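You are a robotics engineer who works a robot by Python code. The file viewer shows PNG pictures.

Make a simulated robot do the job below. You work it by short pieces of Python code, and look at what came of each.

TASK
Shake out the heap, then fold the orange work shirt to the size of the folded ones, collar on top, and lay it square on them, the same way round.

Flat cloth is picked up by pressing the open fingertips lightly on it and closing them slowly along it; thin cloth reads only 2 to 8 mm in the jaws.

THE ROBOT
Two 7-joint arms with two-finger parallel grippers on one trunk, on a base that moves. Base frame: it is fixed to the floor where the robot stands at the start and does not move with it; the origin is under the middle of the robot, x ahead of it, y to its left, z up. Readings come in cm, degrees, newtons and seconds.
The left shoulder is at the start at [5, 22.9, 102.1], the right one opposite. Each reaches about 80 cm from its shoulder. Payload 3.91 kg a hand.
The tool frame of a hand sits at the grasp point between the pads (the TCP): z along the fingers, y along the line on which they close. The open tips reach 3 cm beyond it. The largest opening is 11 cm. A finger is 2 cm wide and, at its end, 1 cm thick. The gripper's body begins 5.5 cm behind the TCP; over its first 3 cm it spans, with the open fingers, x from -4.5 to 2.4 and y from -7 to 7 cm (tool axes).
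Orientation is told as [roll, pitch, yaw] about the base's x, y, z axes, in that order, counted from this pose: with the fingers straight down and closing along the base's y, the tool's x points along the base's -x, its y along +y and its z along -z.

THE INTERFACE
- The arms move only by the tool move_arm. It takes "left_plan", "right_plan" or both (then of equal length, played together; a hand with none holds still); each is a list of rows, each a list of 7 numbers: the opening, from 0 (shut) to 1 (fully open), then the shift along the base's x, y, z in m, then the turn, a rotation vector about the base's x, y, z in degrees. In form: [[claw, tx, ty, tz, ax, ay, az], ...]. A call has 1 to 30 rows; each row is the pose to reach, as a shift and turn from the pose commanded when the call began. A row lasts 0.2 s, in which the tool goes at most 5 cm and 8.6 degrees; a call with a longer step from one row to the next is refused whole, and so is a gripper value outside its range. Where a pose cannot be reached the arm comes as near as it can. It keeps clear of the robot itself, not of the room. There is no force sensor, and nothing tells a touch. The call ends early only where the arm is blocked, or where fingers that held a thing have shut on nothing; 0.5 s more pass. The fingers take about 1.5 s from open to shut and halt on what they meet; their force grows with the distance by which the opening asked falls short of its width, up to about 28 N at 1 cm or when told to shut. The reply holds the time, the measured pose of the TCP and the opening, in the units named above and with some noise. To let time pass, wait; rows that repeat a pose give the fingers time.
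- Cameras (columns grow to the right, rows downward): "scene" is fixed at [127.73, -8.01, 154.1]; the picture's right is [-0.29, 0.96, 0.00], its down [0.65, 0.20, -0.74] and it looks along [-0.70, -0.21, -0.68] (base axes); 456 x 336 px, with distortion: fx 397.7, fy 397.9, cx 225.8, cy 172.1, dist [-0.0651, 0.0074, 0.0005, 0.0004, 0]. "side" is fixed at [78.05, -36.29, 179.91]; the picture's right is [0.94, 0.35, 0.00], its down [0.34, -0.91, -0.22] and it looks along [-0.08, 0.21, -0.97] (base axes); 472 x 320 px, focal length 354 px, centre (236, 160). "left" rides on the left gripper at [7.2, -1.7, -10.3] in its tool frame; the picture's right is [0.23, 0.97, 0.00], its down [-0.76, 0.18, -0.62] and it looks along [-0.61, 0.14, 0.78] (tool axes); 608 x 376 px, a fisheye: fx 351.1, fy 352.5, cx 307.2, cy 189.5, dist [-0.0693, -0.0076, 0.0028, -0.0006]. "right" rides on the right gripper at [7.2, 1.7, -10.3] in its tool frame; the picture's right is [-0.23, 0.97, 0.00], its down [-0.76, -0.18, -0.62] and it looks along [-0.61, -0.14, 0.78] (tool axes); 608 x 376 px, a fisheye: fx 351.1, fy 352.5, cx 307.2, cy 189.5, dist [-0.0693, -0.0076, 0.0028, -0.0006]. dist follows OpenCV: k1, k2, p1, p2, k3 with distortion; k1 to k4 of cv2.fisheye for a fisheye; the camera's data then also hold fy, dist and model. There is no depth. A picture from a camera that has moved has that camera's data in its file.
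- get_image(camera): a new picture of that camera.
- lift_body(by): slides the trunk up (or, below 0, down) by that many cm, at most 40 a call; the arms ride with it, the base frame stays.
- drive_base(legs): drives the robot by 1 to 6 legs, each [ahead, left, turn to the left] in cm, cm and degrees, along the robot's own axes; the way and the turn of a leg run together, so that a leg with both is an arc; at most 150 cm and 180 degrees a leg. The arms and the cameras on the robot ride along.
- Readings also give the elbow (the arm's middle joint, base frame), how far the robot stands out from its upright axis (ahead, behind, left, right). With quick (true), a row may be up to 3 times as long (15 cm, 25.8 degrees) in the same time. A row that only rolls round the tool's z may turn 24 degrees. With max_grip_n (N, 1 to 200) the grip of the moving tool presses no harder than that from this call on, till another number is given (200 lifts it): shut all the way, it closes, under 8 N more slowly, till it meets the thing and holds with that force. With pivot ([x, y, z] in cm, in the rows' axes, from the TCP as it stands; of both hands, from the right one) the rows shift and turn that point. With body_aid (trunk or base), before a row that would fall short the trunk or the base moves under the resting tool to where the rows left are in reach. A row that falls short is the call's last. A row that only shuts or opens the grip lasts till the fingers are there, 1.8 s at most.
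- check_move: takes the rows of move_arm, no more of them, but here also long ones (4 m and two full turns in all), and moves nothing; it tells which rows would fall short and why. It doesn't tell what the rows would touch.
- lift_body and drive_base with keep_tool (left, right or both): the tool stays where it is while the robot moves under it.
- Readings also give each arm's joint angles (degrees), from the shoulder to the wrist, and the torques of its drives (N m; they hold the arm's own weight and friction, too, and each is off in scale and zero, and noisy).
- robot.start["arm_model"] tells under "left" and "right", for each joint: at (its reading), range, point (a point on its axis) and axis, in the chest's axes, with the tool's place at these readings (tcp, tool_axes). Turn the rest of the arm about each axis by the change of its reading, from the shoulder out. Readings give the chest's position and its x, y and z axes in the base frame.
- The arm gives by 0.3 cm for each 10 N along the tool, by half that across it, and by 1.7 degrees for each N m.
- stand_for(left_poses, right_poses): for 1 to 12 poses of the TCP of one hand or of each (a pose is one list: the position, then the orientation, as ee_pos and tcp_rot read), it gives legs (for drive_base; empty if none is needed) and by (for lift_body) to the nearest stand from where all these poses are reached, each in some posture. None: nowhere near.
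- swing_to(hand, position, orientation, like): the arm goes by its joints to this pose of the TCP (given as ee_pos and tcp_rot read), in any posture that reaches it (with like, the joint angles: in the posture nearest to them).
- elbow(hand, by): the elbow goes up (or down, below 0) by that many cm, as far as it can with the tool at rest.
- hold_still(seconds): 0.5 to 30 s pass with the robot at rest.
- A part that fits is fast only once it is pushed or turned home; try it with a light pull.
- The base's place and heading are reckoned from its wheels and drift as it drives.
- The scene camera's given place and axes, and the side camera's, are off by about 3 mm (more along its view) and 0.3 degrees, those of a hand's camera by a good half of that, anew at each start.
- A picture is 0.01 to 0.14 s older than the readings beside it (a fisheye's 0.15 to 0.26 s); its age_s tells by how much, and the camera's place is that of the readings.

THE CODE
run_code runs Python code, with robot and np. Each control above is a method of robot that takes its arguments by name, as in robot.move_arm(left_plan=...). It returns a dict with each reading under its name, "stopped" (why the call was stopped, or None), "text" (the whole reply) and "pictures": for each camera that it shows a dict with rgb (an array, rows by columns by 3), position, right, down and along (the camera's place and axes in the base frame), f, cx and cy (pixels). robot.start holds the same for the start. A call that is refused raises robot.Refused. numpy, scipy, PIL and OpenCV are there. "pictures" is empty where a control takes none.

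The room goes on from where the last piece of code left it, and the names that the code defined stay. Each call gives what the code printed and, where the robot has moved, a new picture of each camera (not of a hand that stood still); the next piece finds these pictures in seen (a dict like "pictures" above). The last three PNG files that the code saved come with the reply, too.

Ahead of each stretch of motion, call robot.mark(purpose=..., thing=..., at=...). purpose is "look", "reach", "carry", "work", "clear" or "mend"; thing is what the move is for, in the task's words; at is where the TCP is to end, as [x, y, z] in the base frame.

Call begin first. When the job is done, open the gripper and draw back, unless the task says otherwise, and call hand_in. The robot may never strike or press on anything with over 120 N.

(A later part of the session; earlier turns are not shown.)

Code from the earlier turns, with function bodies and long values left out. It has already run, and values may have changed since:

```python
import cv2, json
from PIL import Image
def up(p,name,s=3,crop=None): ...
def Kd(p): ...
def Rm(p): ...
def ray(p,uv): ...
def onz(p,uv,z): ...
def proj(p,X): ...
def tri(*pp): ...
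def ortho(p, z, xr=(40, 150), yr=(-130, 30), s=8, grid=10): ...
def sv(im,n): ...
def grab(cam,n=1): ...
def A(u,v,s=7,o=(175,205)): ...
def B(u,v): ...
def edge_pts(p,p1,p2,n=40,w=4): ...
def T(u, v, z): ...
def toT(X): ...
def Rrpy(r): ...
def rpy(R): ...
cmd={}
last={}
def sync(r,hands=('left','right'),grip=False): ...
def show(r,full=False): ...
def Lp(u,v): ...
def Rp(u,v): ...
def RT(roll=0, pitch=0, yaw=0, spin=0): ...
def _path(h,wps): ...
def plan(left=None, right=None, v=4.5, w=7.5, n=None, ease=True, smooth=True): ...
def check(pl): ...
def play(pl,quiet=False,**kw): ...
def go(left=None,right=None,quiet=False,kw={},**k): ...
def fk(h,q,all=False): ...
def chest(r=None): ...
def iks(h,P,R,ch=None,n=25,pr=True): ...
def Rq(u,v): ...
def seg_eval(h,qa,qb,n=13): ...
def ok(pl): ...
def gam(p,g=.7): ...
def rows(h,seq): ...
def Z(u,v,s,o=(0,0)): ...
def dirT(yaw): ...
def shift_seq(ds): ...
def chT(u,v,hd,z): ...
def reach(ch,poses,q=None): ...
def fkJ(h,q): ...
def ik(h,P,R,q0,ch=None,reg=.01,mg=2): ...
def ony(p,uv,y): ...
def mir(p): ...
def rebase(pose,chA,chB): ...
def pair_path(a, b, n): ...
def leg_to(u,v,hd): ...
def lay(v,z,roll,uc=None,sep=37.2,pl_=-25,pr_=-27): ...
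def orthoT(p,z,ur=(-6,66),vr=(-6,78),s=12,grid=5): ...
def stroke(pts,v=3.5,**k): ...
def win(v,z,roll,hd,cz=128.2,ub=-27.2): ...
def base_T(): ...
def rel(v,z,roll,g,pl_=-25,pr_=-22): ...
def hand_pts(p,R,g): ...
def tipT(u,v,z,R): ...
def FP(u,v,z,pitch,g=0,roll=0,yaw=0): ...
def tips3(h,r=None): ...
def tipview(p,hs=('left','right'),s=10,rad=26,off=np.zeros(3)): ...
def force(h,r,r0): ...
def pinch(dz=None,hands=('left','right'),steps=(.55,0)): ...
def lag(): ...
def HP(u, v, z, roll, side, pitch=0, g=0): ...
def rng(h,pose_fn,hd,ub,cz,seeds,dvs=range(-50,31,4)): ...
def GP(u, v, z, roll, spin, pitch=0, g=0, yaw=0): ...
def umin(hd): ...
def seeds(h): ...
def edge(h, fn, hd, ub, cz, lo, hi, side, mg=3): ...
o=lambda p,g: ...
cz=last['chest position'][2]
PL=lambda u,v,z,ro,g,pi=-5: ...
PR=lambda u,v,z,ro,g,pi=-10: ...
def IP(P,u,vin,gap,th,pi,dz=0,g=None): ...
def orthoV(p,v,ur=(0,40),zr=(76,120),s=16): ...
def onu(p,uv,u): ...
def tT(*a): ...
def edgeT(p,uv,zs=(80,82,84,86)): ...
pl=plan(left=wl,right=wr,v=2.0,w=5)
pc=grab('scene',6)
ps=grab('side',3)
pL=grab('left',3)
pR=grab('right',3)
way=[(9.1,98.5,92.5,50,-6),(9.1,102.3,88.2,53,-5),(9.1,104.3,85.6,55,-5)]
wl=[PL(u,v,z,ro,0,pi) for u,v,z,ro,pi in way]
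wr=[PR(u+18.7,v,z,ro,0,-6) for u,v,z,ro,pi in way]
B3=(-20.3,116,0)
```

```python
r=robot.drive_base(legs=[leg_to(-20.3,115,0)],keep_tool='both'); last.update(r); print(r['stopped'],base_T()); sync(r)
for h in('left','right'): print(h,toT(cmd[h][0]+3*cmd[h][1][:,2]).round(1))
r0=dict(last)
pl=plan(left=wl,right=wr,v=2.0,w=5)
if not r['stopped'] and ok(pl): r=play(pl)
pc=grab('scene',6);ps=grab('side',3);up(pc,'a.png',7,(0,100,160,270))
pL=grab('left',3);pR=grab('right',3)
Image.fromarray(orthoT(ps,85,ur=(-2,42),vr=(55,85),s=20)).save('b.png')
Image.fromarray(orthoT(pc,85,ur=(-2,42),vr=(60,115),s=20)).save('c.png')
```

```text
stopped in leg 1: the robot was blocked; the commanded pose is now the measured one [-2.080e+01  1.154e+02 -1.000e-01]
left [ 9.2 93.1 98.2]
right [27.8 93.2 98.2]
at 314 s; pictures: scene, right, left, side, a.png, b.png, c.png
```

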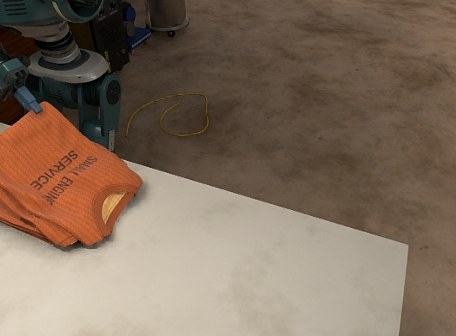

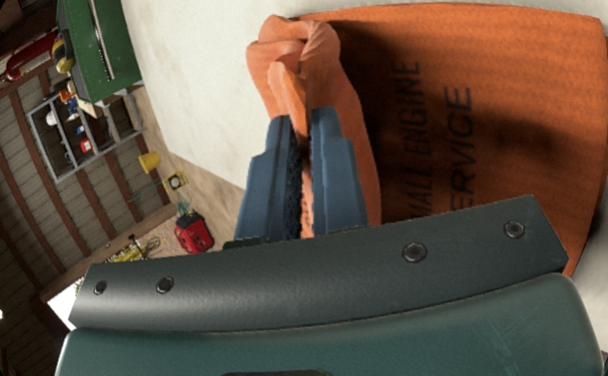

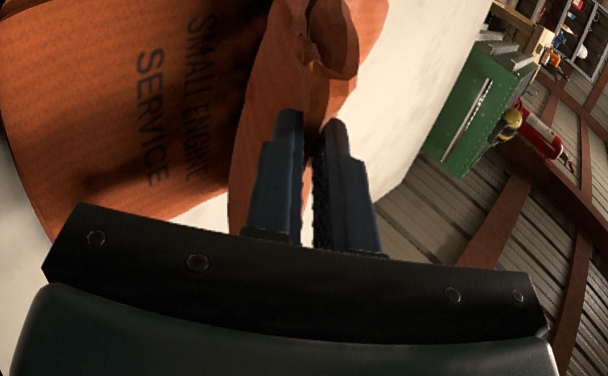

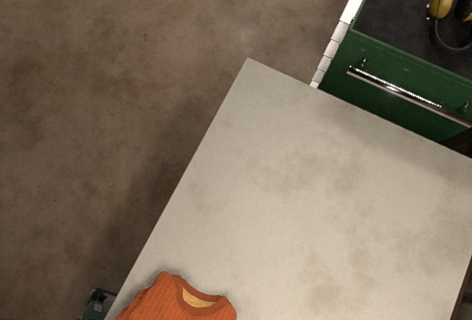

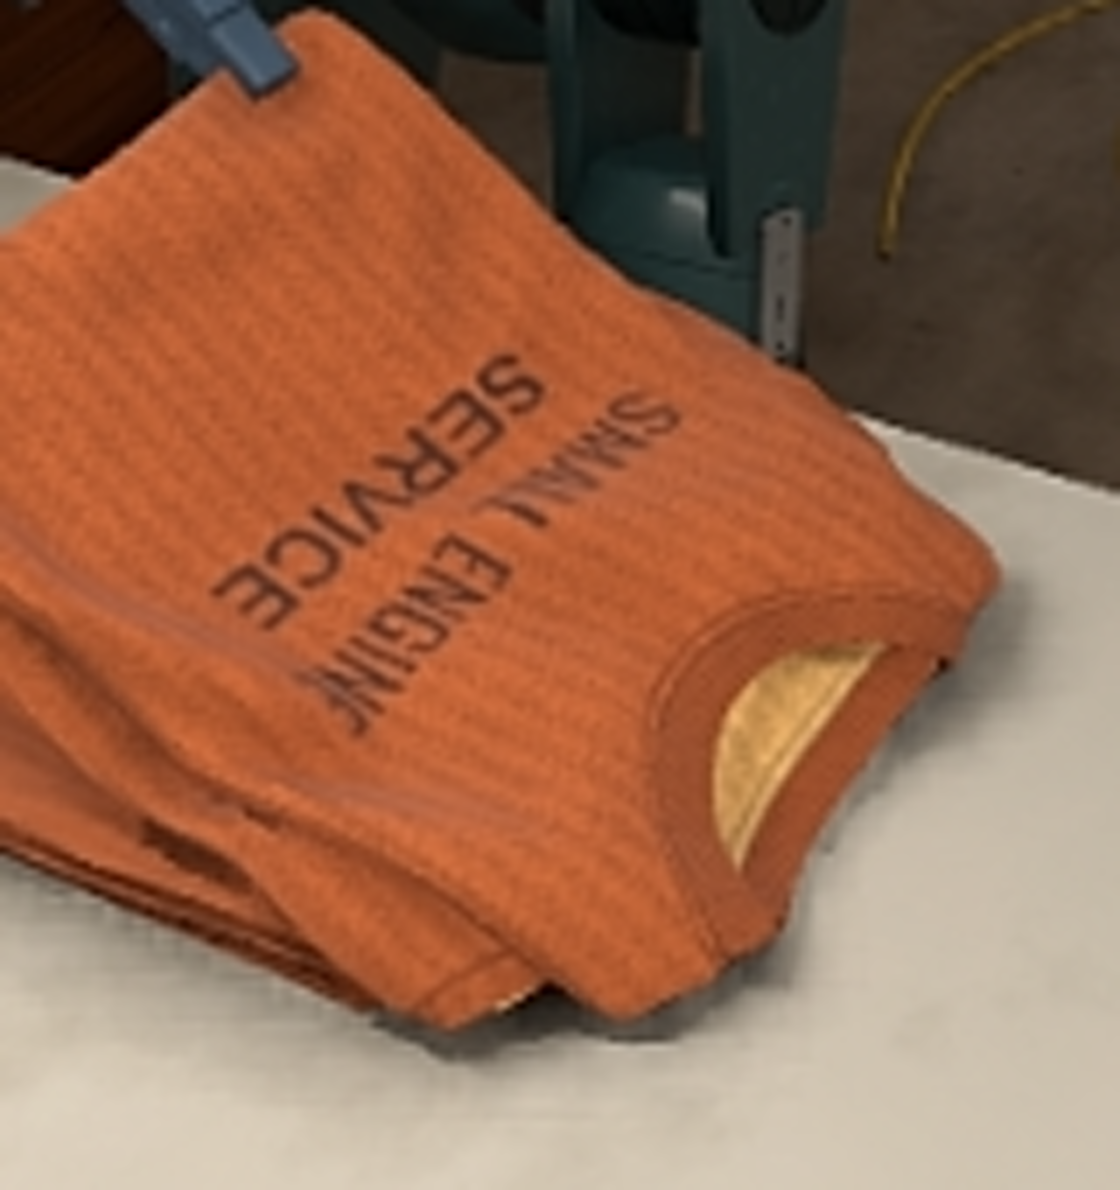

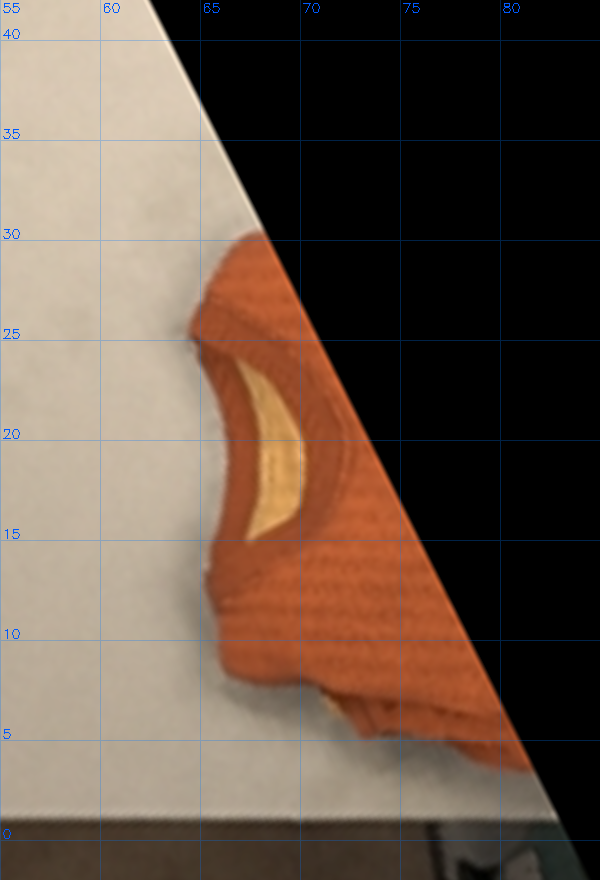

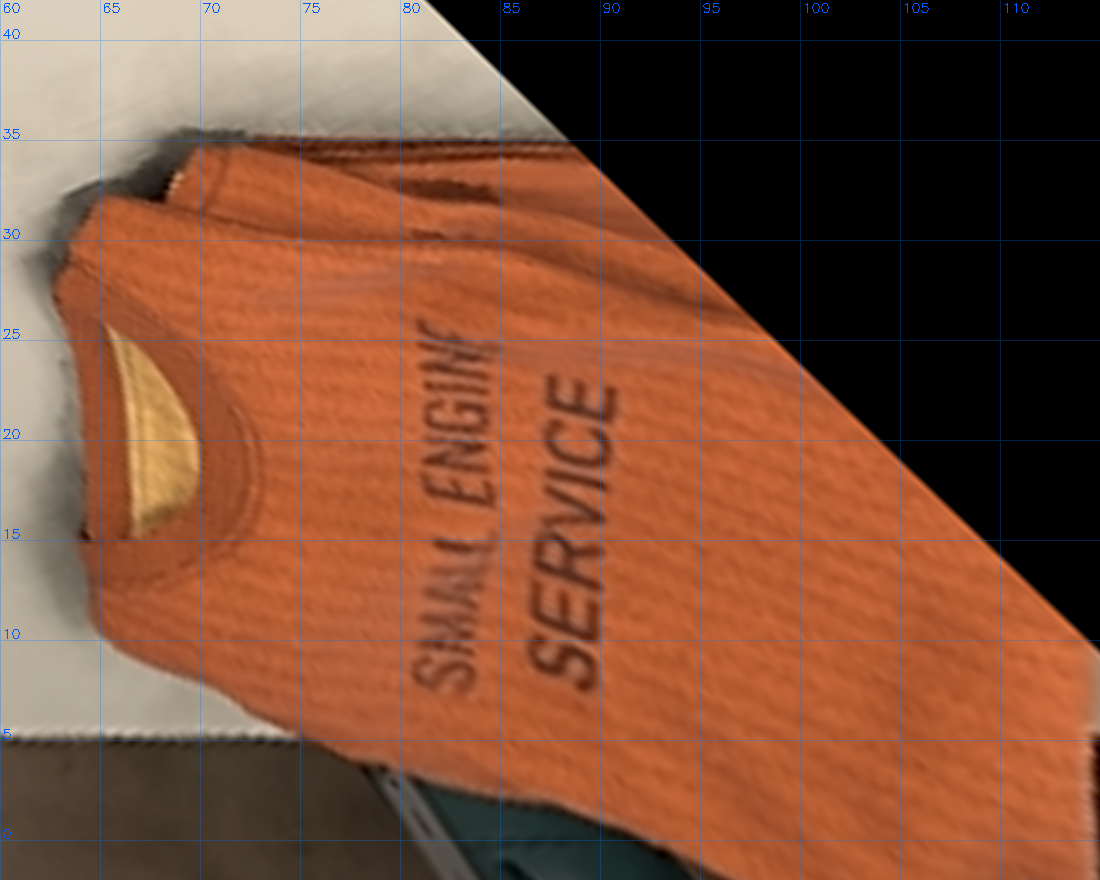

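```python
print(r['text'][:2500])
print(ok(pl))
```

```text
time: 314.0
left_ee_pos: [60.14, -78.8, 100.31]
left_tcp_rot: [46.2, -4.9, -11.6]
left_gripper_width: 0.65
left_joint angles: [119.1, 7.8, -135.7, 131.4, -82.9, 86.8, -75.1]
left_joint torques: [11.28, 1.21, 3.27, 0.47, 0.04, 0.84, -0.13]
left_elbow: [63.99, -73.79, 136.09]
right_ee_pos: [78.69, -80.89, 100.28]
right_tcp_rot: [-46.2, 4.8, 168.6]
right_gripper_width: 0.65
right_joint angles: [65.5, -1.2, -73.0, 73.4, -108.0, 53.0, 68.6]
right_joint torques: [14.07, -3.13, 6.33, 2.49, 0.01, -0.78, -0.06]
right_elbow: [59.41, -119.7, 110.01]
trunk travel left (down, up): [-44.3, 6.0]
robot x, y, heading: [28.59, -95.64, -6.3]
stands out: [57.0, 30.0, 33.0, 30.0]
chest position: [28.56, -95.62, 122.3]
chest axes: [[0.9935, -0.1139, -0.0001], [0.1139, 0.9935, -0.0001], [0.0001, 0.0001, 1.0]]
stopped in leg 1: the robot was blocked; the commanded pose is now the measured one
10 rows: every row is in reach
True
at 314 s; pictures: scene, side
```

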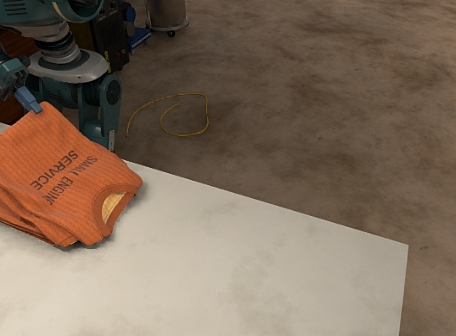

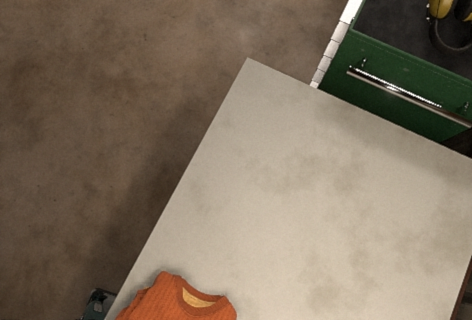

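```python
r=play(pl)
pc=grab('scene',6);ps=grab('side',3);up(pc,'a.png',7,(0,100,160,270))
pL=grab('left',3);pR=grab('right',3)
Image.fromarray(orthoT(ps,85,ur=(-2,42),vr=(55,85),s=20)).save('b.png')
Image.fromarray(orthoT(pc,85,ur=(-2,42),vr=(60,115),s=20)).save('c.png')
```

```text
t 316.6 stopped None base [28.58, -95.64, -6.3] chest [28.54, -95.63, 122.28]
  left [58.91, -90.19, 87.37] T [  8.8 106.7  87.4] [54.9, -3.0, -10.2] w 0.65 q [86.3, -13.7, -134.5, 94.3, -84.7, 100.4, -73.6] elb [64.59, -85.5, 119.01]
  right [77.5, -92.27, 87.4] T [ 27.5 106.8  87.4] [-55.4, 3.6, 168.8] w 0.65 q [46.4, 16.1, -68.9, 76.1, -93.3, 40.4, 37.0] elb [52.41, -128.31, 101.9]
at 317 s; pictures: scene, right, left, side, a.png, b.png, c.png
```

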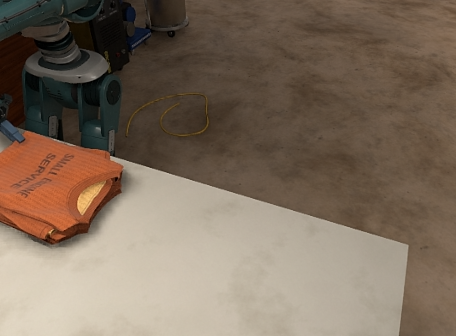

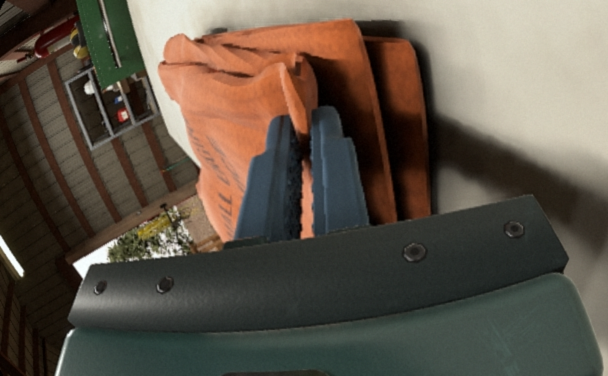

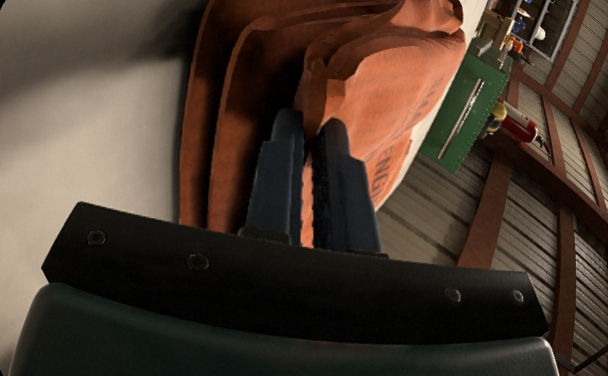

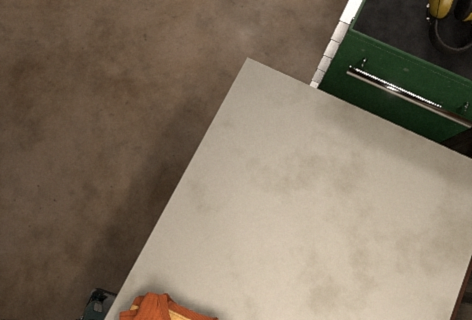

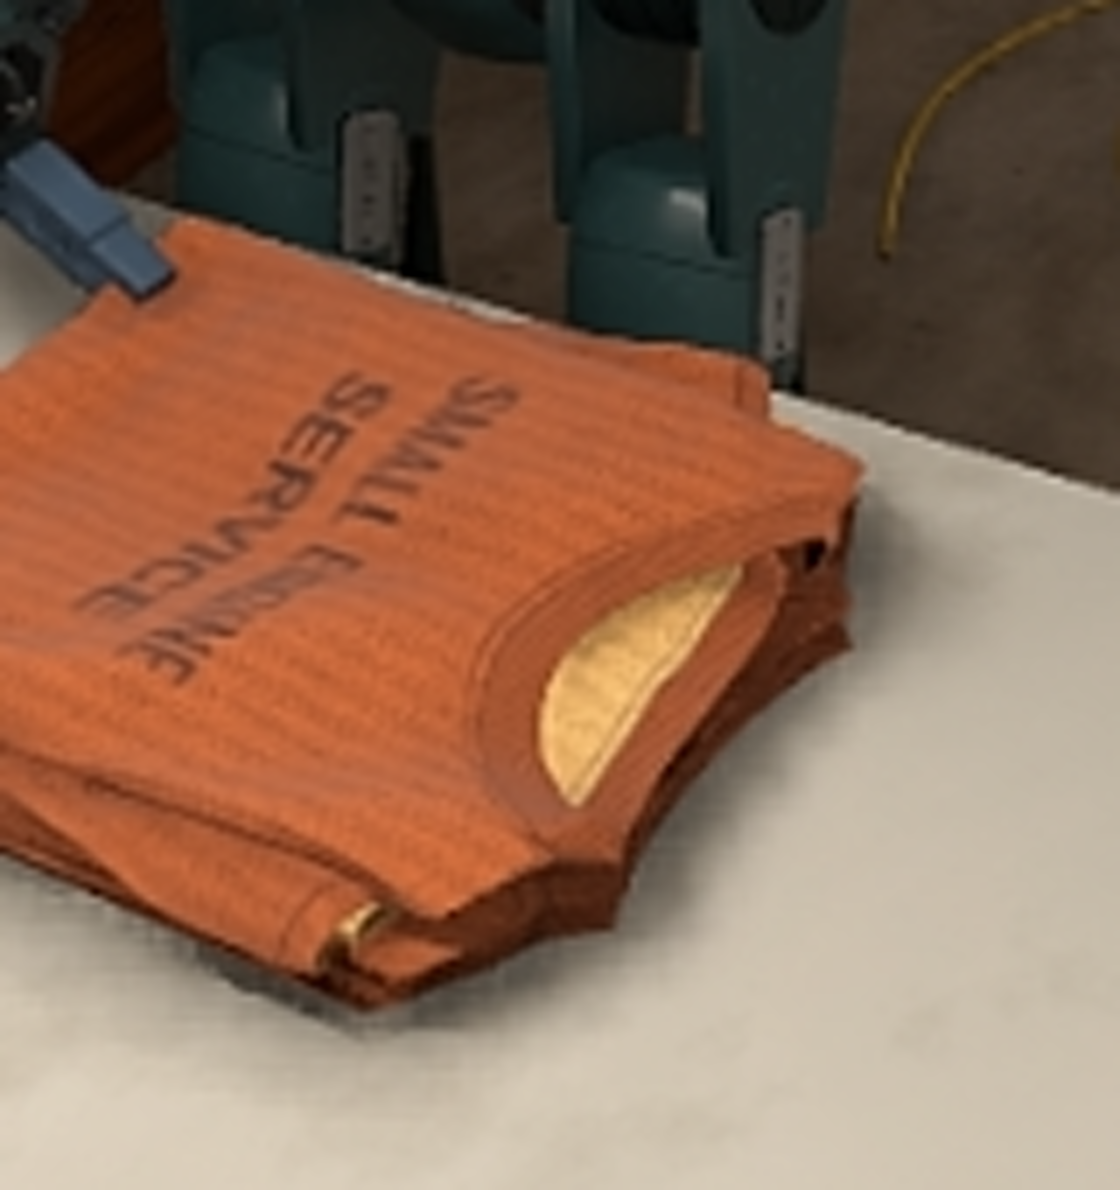

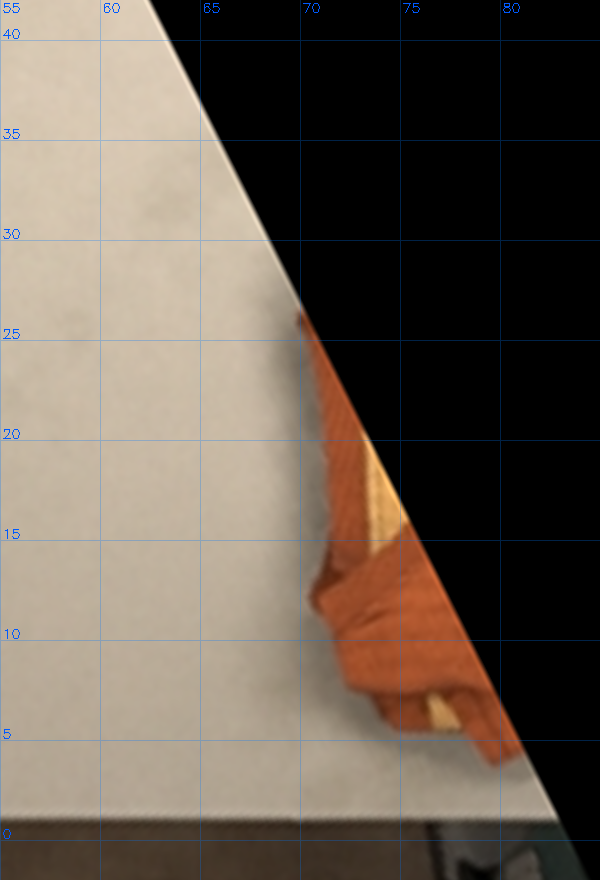

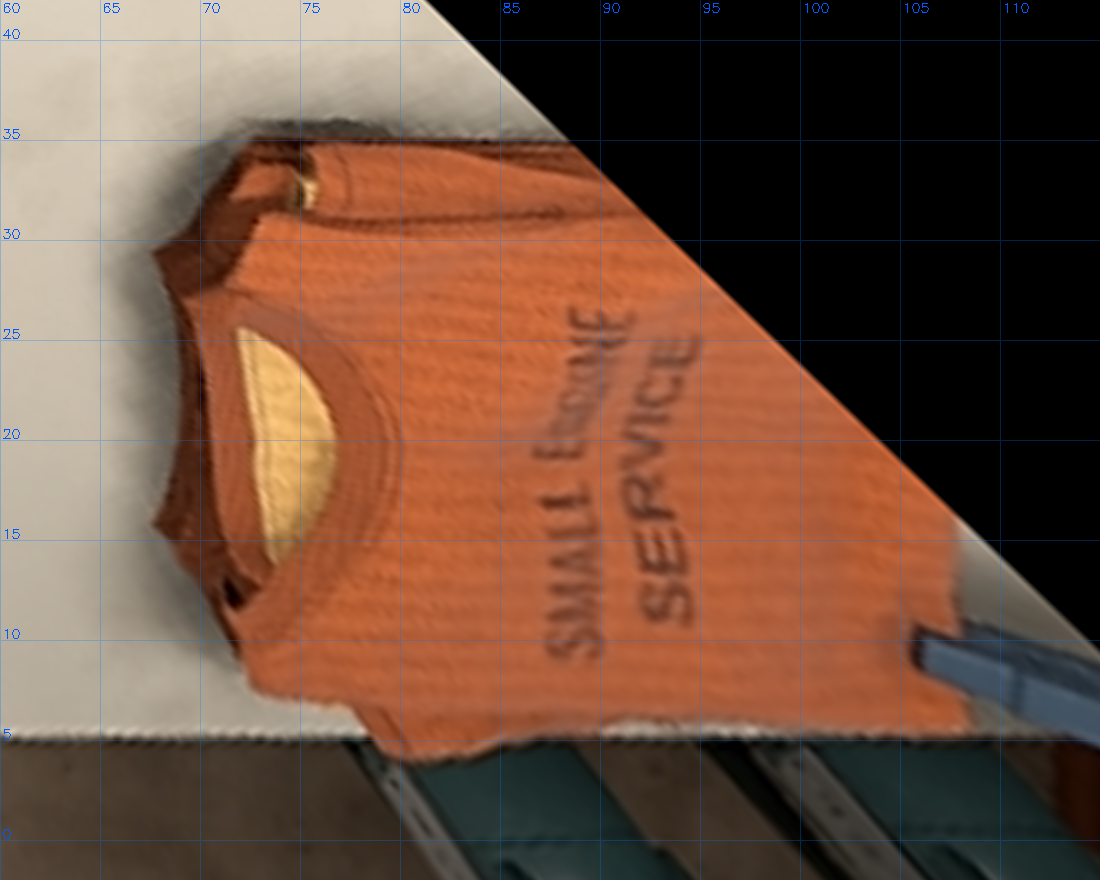

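```python
robot.mark(purpose='clear',thing='folded orange work shirt',at=[float(x) for x in PL(9.1,111,89,46,0)[0]])
pl={'left':[PL(9.1,104.3,85.6,55,.22,-5)],'right':[PR(27.8,104.3,85.6,55,.22,-6)]}
if ok(pl): r=play(pl,quiet=True)
pl=plan(left=[PL(9.1,108,85.9,53,.22,-5),PL(9.1,111,89,46,.25,-5)],right=[PR(27.8,108,85.9,53,.22,-6),PR(27.8,111,89,46,.25,-6)],v=1.8,w=5)
if ok(pl): r=play(pl)
pc=grab('scene',6);ps=grab('side',3);up(pc,'a.png',7,(0,100,160,270))
pL=grab('left',3);pR=grab('right',3)
Image.fromarray(np.vstack([cv2.resize(p['rgb'][:260],None,fx=2,fy=2,interpolation=cv2.INTER_CUBIC) for p in(pL,pR)])).save('b.png')
Image.fromarray(orthoT(pc,85.3,ur=(-2,42),vr=(60,115),s=20)).save('c.png')
```

```text
1 rows: every row is in reach
6 rows: every row is in reach
t 318.9 stopped None base [28.59, -95.64, -6.3] chest [28.55, -95.63, 122.28]
  left [58.21, -96.62, 91.12] T [  8.8 113.2  91.1] [46.1, -3.7, -9.7] w 2.75 q [90.4, -16.2, -124.5, 92.9, -82.2, 100.7, -74.2] elb [64.11, -86.91, 121.42]
  right [76.8, -98.64, 91.08] T [ 27.5 113.2  91.1] [-46.1, 4.1, 169.5] w 2.77 q [52.8, 26.3, -70.4, 88.0, -98.0, 49.3, 48.7] elb [52.59, -133.59, 105.5]
at 319 s; pictures: scene, right, left, side, a.png, b.png, c.png
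```

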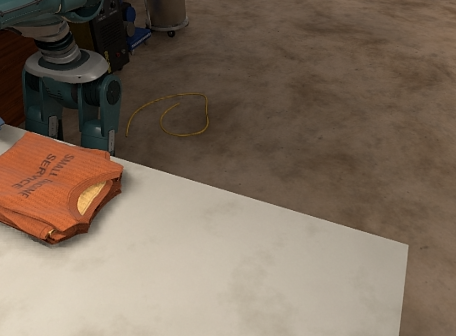

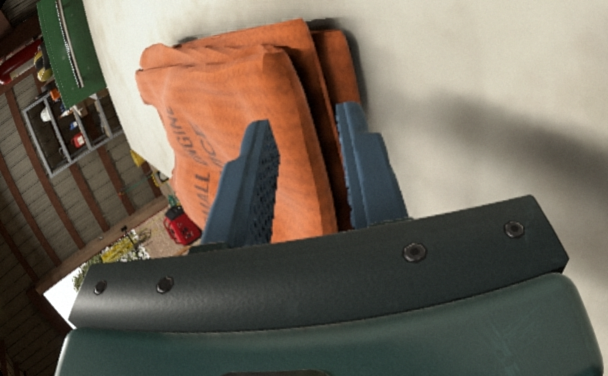

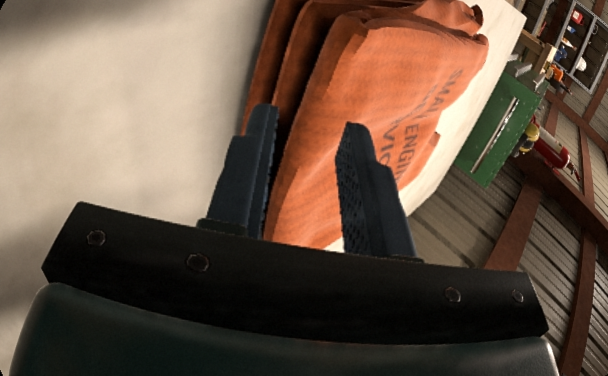

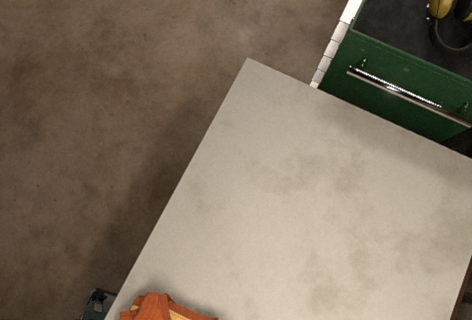

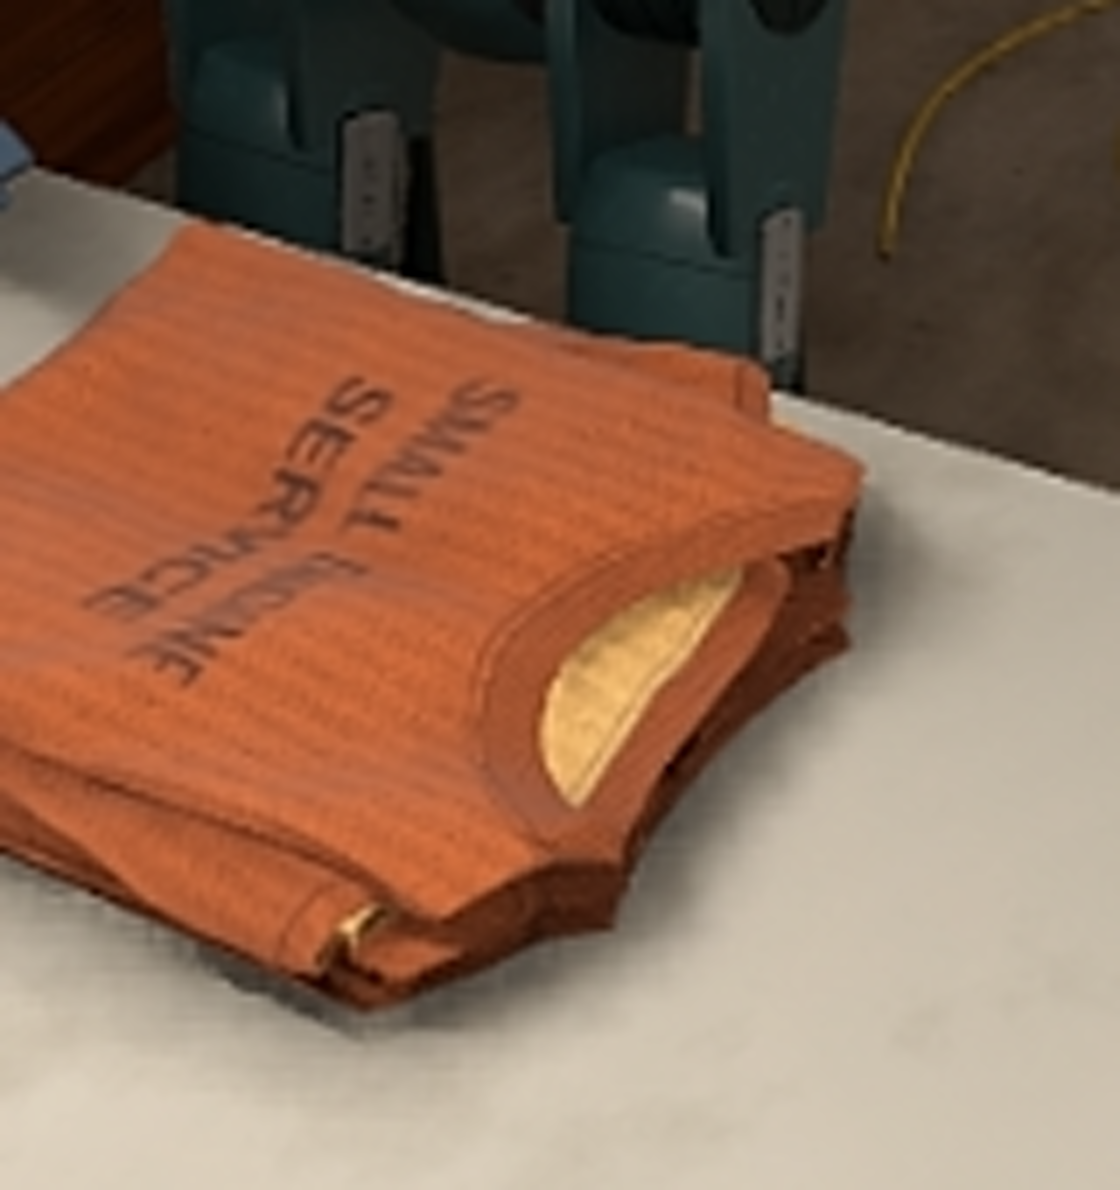

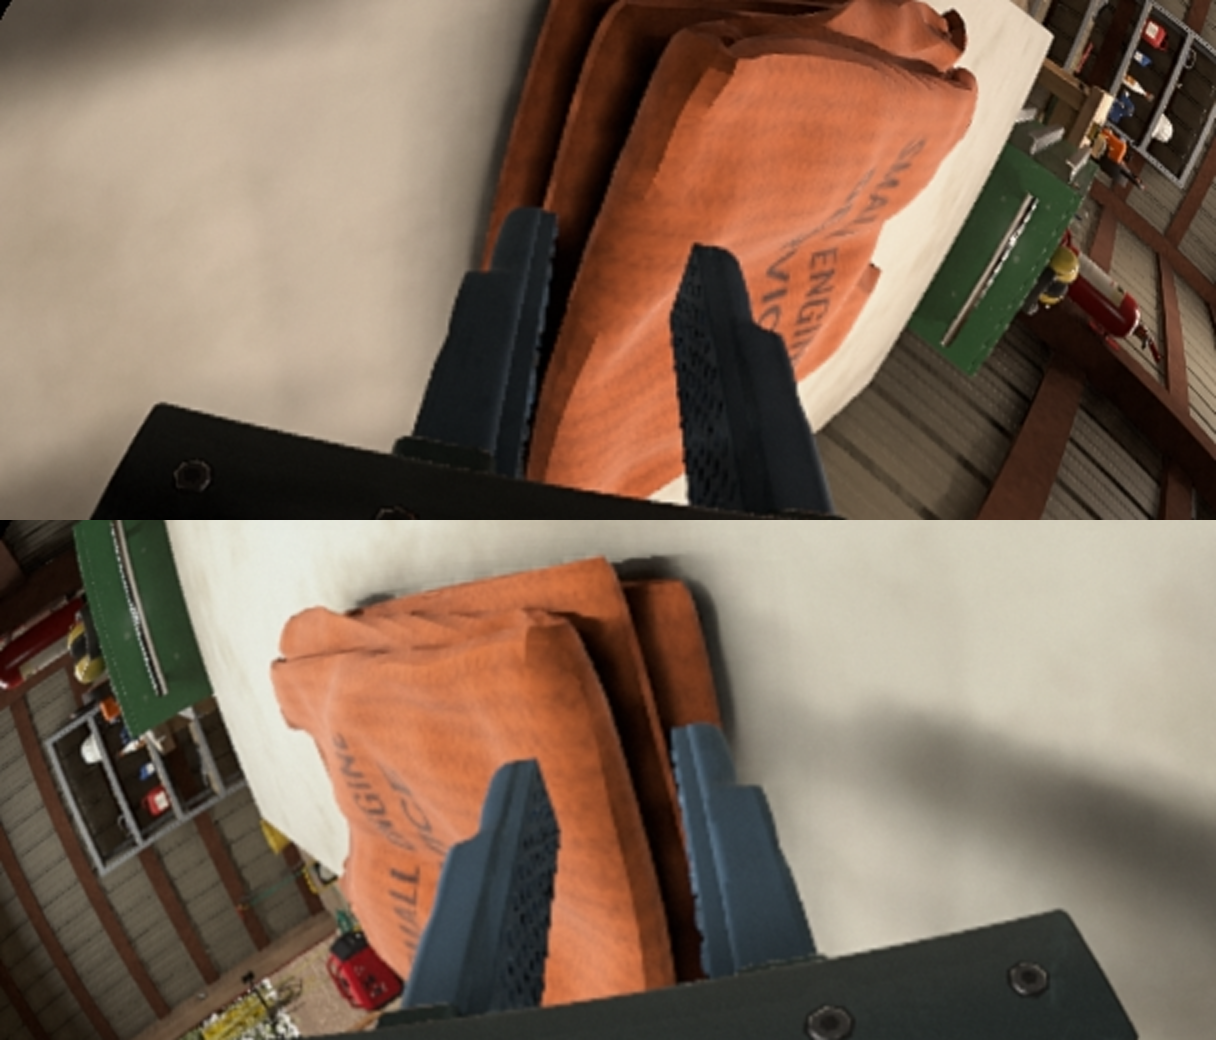

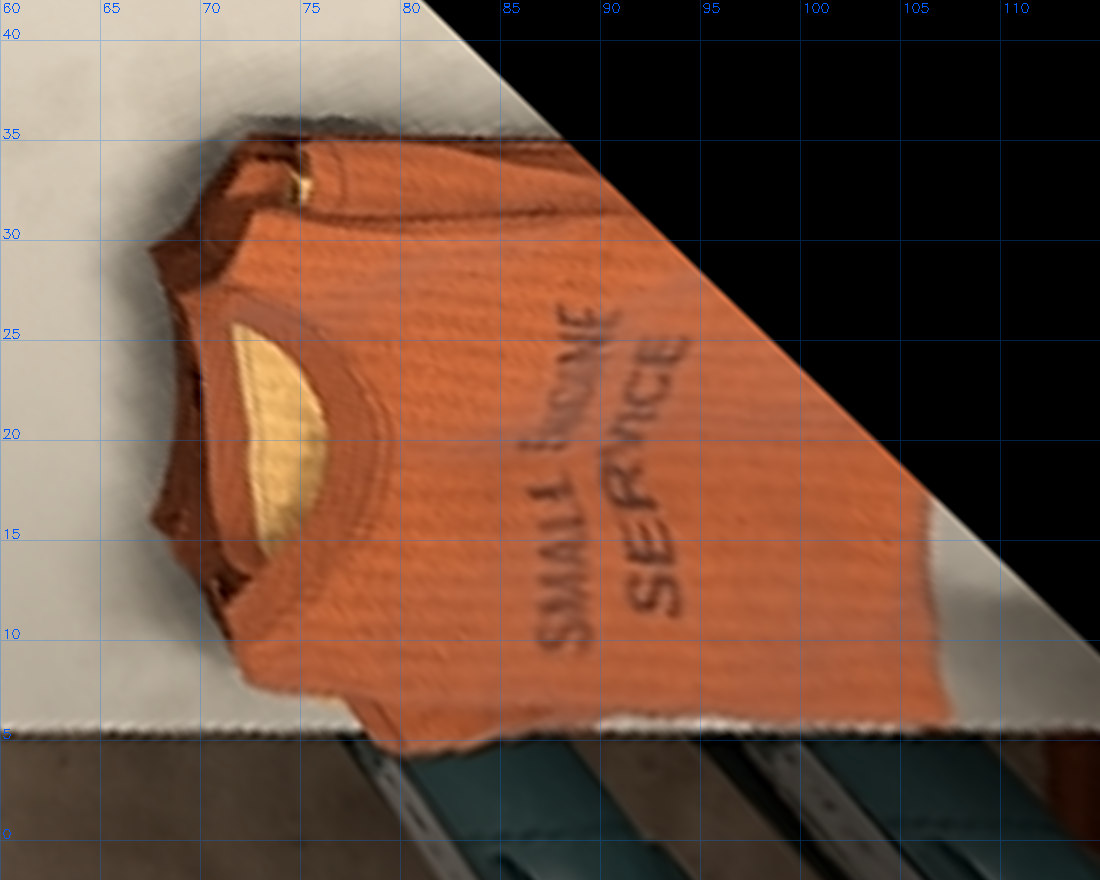

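```python
eL=PL(9,104,110,22,1,-4);eR=PR(31,104,110,22,1,-4)
robot.mark(purpose='clear',thing='folded orange work shirt',at=[float(x) for x in eL[0]])
pl=plan(left=[PL(9.1,110,98,36,.6,-5),eL],right=[PR(29,110,98,36,.6,-5),eR],v=4,w=7)
if ok(pl): r=play(pl)
pc=grab('scene',6);ps=grab('side',4);pL=grab('left',4);pR=grab('right',4)
up(pL,'a.png',3,(120,0,520,260));up(pR,'b.png',3,(100,0,500,260))
Image.fromarray(np.hstack([orthoT(p,85,ur=(-2,40),vr=(65,111),s=16) for p in(pL,pR)])).save('c.png')
```

```text
8 rows: every row is in reach
t 321.0 stopped None base [28.59, -95.64, -6.3] chest [28.57, -95.63, 122.27]
  left [58.97, -88.54, 112.78] T [  8.7 105.1 112.8] [22.0, -3.8, -7.5] w 10.97 q [121.6, 21.7, -101.0, 125.9, -65.7, 97.1, -82.3] elb [62.4, -66.81, 137.41]
  right [81.0, -90.94, 112.83] T [ 30.8 105.1 112.8] [-22.1, 3.5, 172.7] w 10.97 q [88.3, 1.0, -70.7, 66.8, -93.3, 85.4, 64.9] elb [61.9, -121.09, 122.0]
at 321 s; pictures: scene, right, left, side, a.png, b.png, c.png
```

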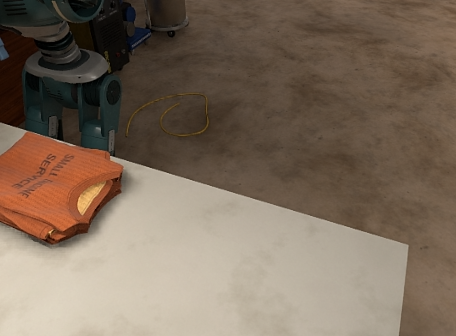

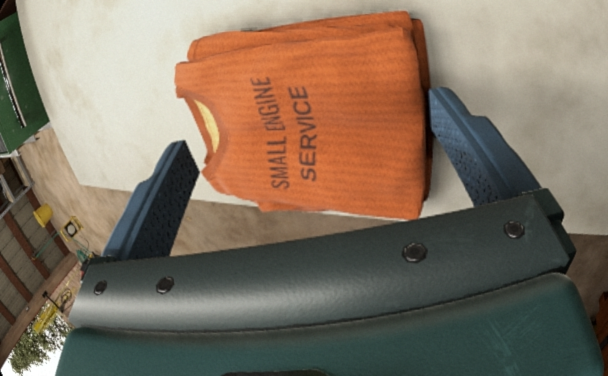

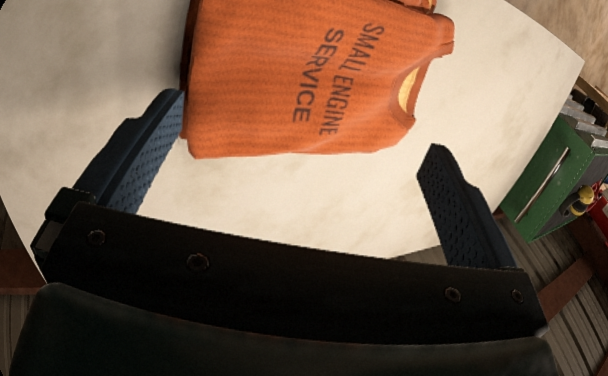

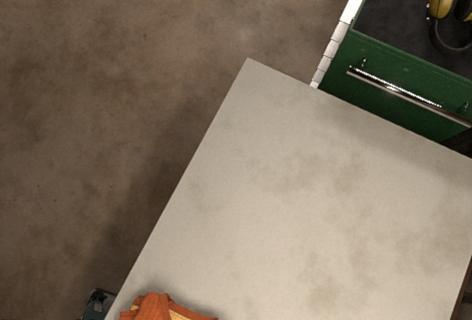

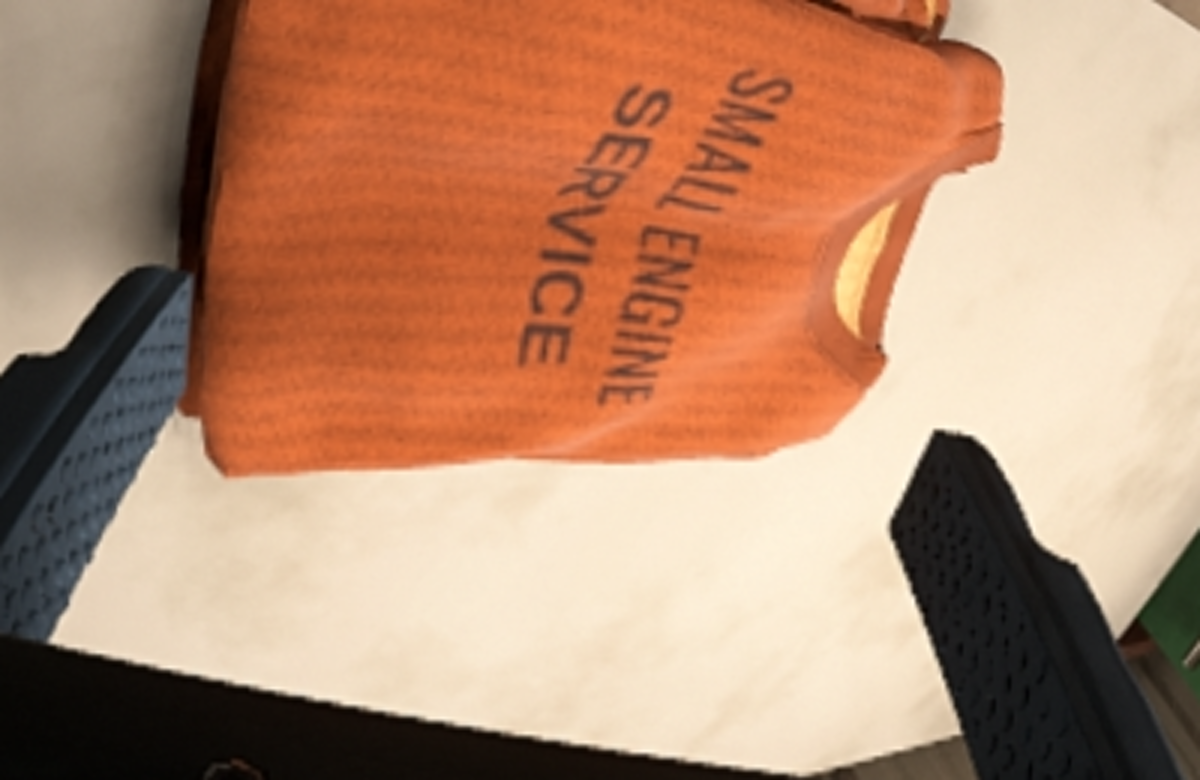

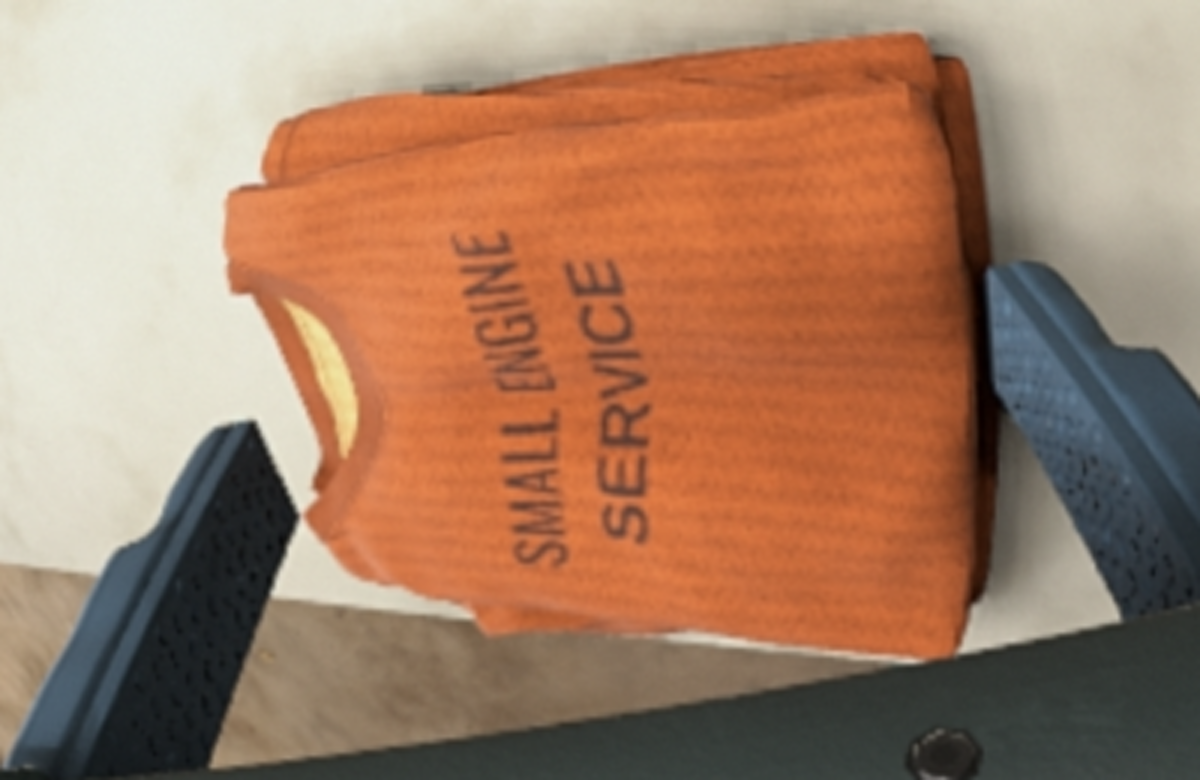

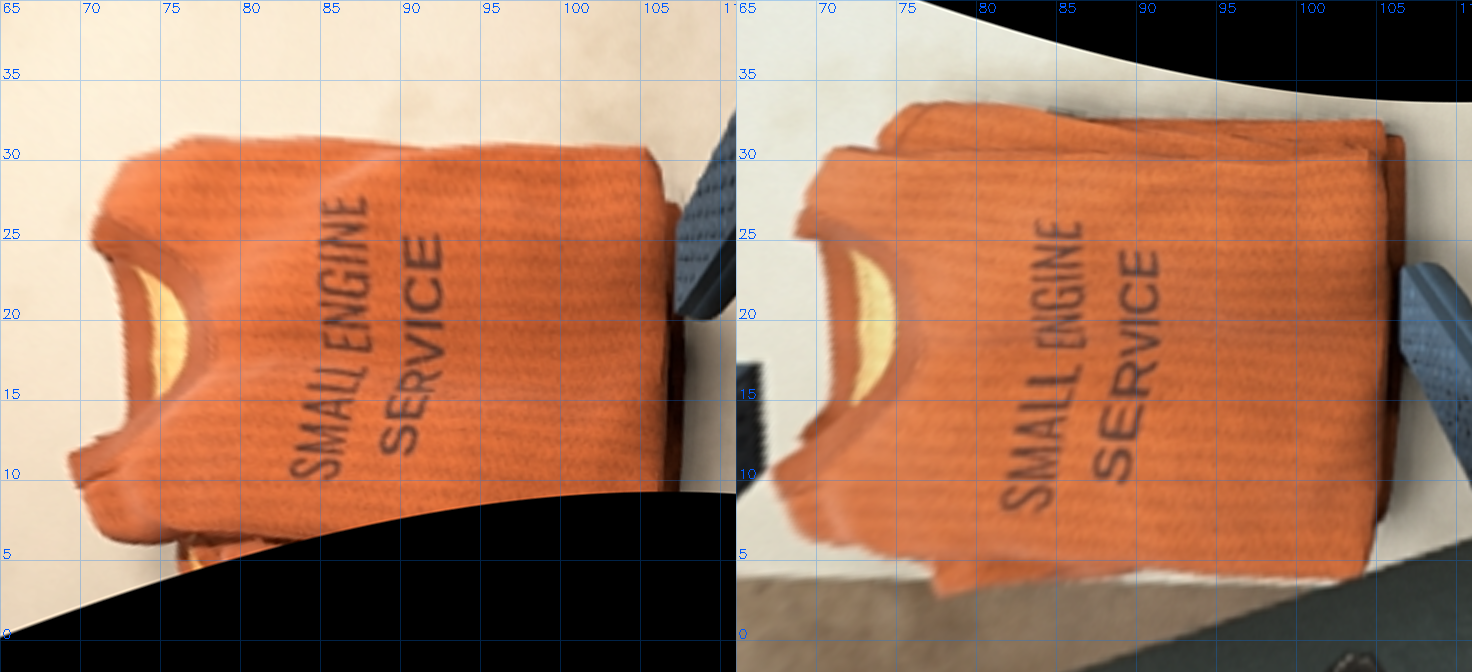

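```python
Lp=lambda x,y:(pL,(120+x/3-.33,y/3-.33));Rp=lambda x,y:(pR,(100+x/3-.33,y/3-.33));Sp=lambda x,y:(pc,(x/7-.43,100+y/7-.43))
for n,a in(('S small',(Lp(762,92),Rp(541,550),Sp(483,402))),('E engine',(Lp(627,397),Rp(481,243),Sp(170,668))),('S serv',(Lp(642,103),Rp(627,527),Sp(355,398))),('E serv',(Lp(543,350),Rp(594,272),Sp(120,608))),
    ('near collar',(Lp(997,150),Rp(305,518),Sp(840,535))),('far collar',(Lp(885,362),Rp(232,290),Sp(615,862))),('neck',(Lp(835,285),Rp(357,400),Sp(570,650))),
    ('near fold',(Rp(955,655),Sp(190,222))),('far fold',(Lp(225,476),Rp(905,85))),('near hem',(Rp(487,636),Sp(755,360))),('far hem',(Rp(280,122),Sp(320,970))),('far sh',(Rp(230,190),Sp(440,920))),('near sh',(Lp(985,55),Sp(862,468)))):
    print(n,tT(*a),tT(*a[:2]) if len(a)>2 else '')
up(ps,'a.png',10,(105,275,235,320))
```

```text
S small ([11.1, 85.8, 87.2], [0.81, 0.75, 0.94]) ([10.6, 85.1, 86.7], [0.51, 0.51])
E engine ([26.6, 87.1, 86.8], [0.55, 0.65, 0.7]) ([26.3, 86.8, 86.6], [0.46, 0.46])
S serv ([12.6, 90.7, 87.0], [0.87, 0.85, 1.04]) ([12.0, 90.1, 86.5], [0.59, 0.59])
E serv ([24.6, 91.6, 86.1], [0.63, 0.7, 0.8]) ([24.2, 91.3, 85.8], [0.48, 0.48])
near collar ([11.6, 70.0, 86.2], [0.9, 0.88, 0.63]) ([11.1, 68.7, 85.3], [0.68, 0.68])
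far collar ([25.9, 69.5, 84.5], [0.63, 0.96, 0.86]) ([25.4, 69.4, 84.6], [0.68, 0.68])
neck ([19.7, 76.6, 85.8], [0.63, 1.04, 0.59]) ([19.4, 77.6, 87.0], [0.59, 0.59])
near fold ([7.4, 104.8, 87.7], [0.57, 0.57]) 
far fold ([30.6, 104.9, 85.3], [0.46, 0.46]) 
near hem ([4.6, 79.1, 86.4], [0.47, 0.47]) 
far hem ([33.8, 75.6, 84.4], [0.34, 0.34]) 
far sh ([31.3, 72.3, 85.8], [0.36, 0.36]) 
near sh ([6.7, 72.8, 84.6], [0.56, 0.56])
at 321 s; pictures: a.png
```

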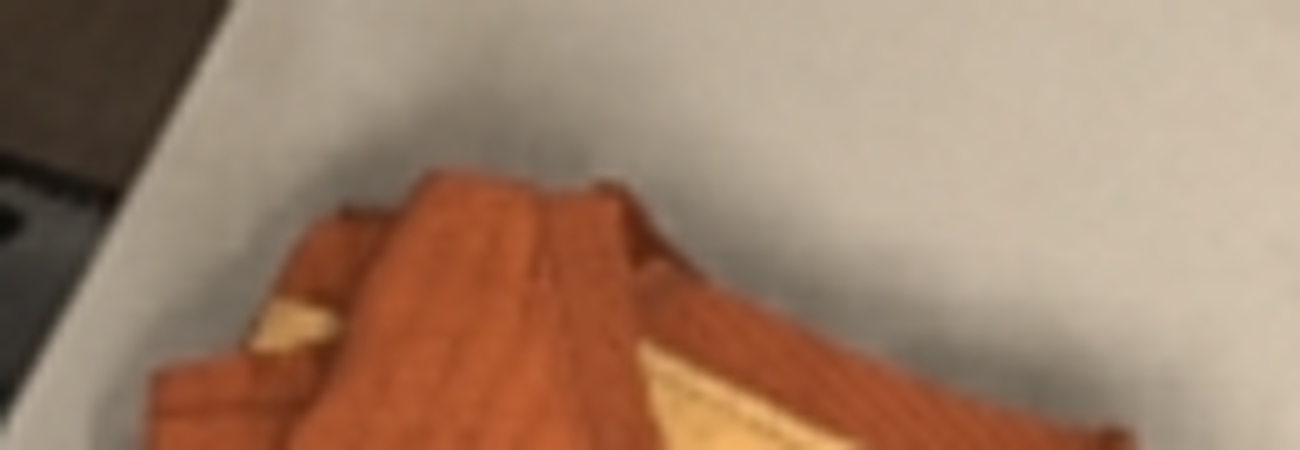

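```python
Dp=lambda x,y:(ps,(105+x/10-.45,275+y/10-.45))
print('near hem',tT(Dp(150,375),Sp(755,360)),'edge',toT(onz(*Dp(143,430),85.5)[0]).round(1))
print('stack near shoulder',toT(onz(*Dp(315,222),83.2)[0]).round(1),toT(onz(*Dp(250,340),83.2)[0]).round(1))
print('near sh',tT(Dp(430,175),Sp(862,468)),'near collar',tT(Dp(615,195),Sp(840,535)),'stack collar',toT(onz(*Dp(612,183),83)[0]).round(1),toT(onz(*Dp(1125,430),83)[0]).round(1))
print('far flare R',[toT(onz(*Rp(*p),84.6)[0]).round(1).tolist() for p in((290,120),(340,102),(400,95),(470,93),(560,95))])
print('far stack R',[toT(onz(*Rp(*p),83.2)[0]).round(1).tolist() for p in((490,88),(700,57),(915,35))])
print('far body R',[toT(onz(*Rp(*p),85.5)[0]).round(1).tolist() for p in((240,186),(500,135),(700,118),(905,83))])
print('near body R',[toT(onz(*Rp(*p),86)[0]).round(1).tolist() for p in((360,578),(487,636),(600,633),(700,632),(850,650),(955,658))])
print('fold end R',[toT(onz(*Rp(*p),85)[0]).round(1).tolist() for p in((940,130),(975,350),(968,600))],'stack',[toT(onz(*Rp(*p),83)[0]).round(1).tolist() for p in((928,45),(965,235))],[toT(onz(*Rp(*p),81)[0]).round(1).tolist() for p in((968,70),(990,250),(990,580))])
```

```text
near hem ([3.9, 79.8, 85.1], [0.23, 0.23]) edge [ 4.3 80.7 85.5]
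stack near shoulder [ 5.3 75.1 83.2] [ 5.2 78.3 83.2]
near sh ([7.7, 72.5, 85.1], [0.08, 0.08]) near collar ([12.2, 70.4, 86.2], [0.1, 0.1]) stack collar [11.7 70.9 83. ] [26.3 70.3 83. ]
far flare R [[33.4, 76.3, 84.6], [33.6, 79.6, 84.6], [33.2, 82.9, 84.6], [32.5, 86.5, 84.6], [31.6, 90.6, 84.6]]
far stack R [[32.4, 86.6, 83.2], [32.1, 96.2, 83.2], [32.2, 104.8, 83.2]]
far body R [[31.0, 72.6, 85.5], [30.5, 87.9, 85.5], [30.0, 96.6, 85.5], [30.7, 104.5, 85.5]]
near body R [[7.1, 70.8, 86.0], [3.6, 78.5, 86.0], [4.6, 85.9, 86.0], [5.3, 91.7, 86.0], [4.9, 99.3, 86.0], [4.9, 104.4, 86.0]]
fold end R [[28.8, 105.4, 85.0], [19.9, 105.8, 85.0], [7.5, 104.9, 85.0]] stack [[31.8, 105.2, 83.0], [24.0, 105.6, 83.0]] [[30.4, 106.4, 81.0], [22.6, 106.4, 81.0], [5.7, 105.5, 81.0]]
at 321 s; pictures: none, as the robot has not moved
```

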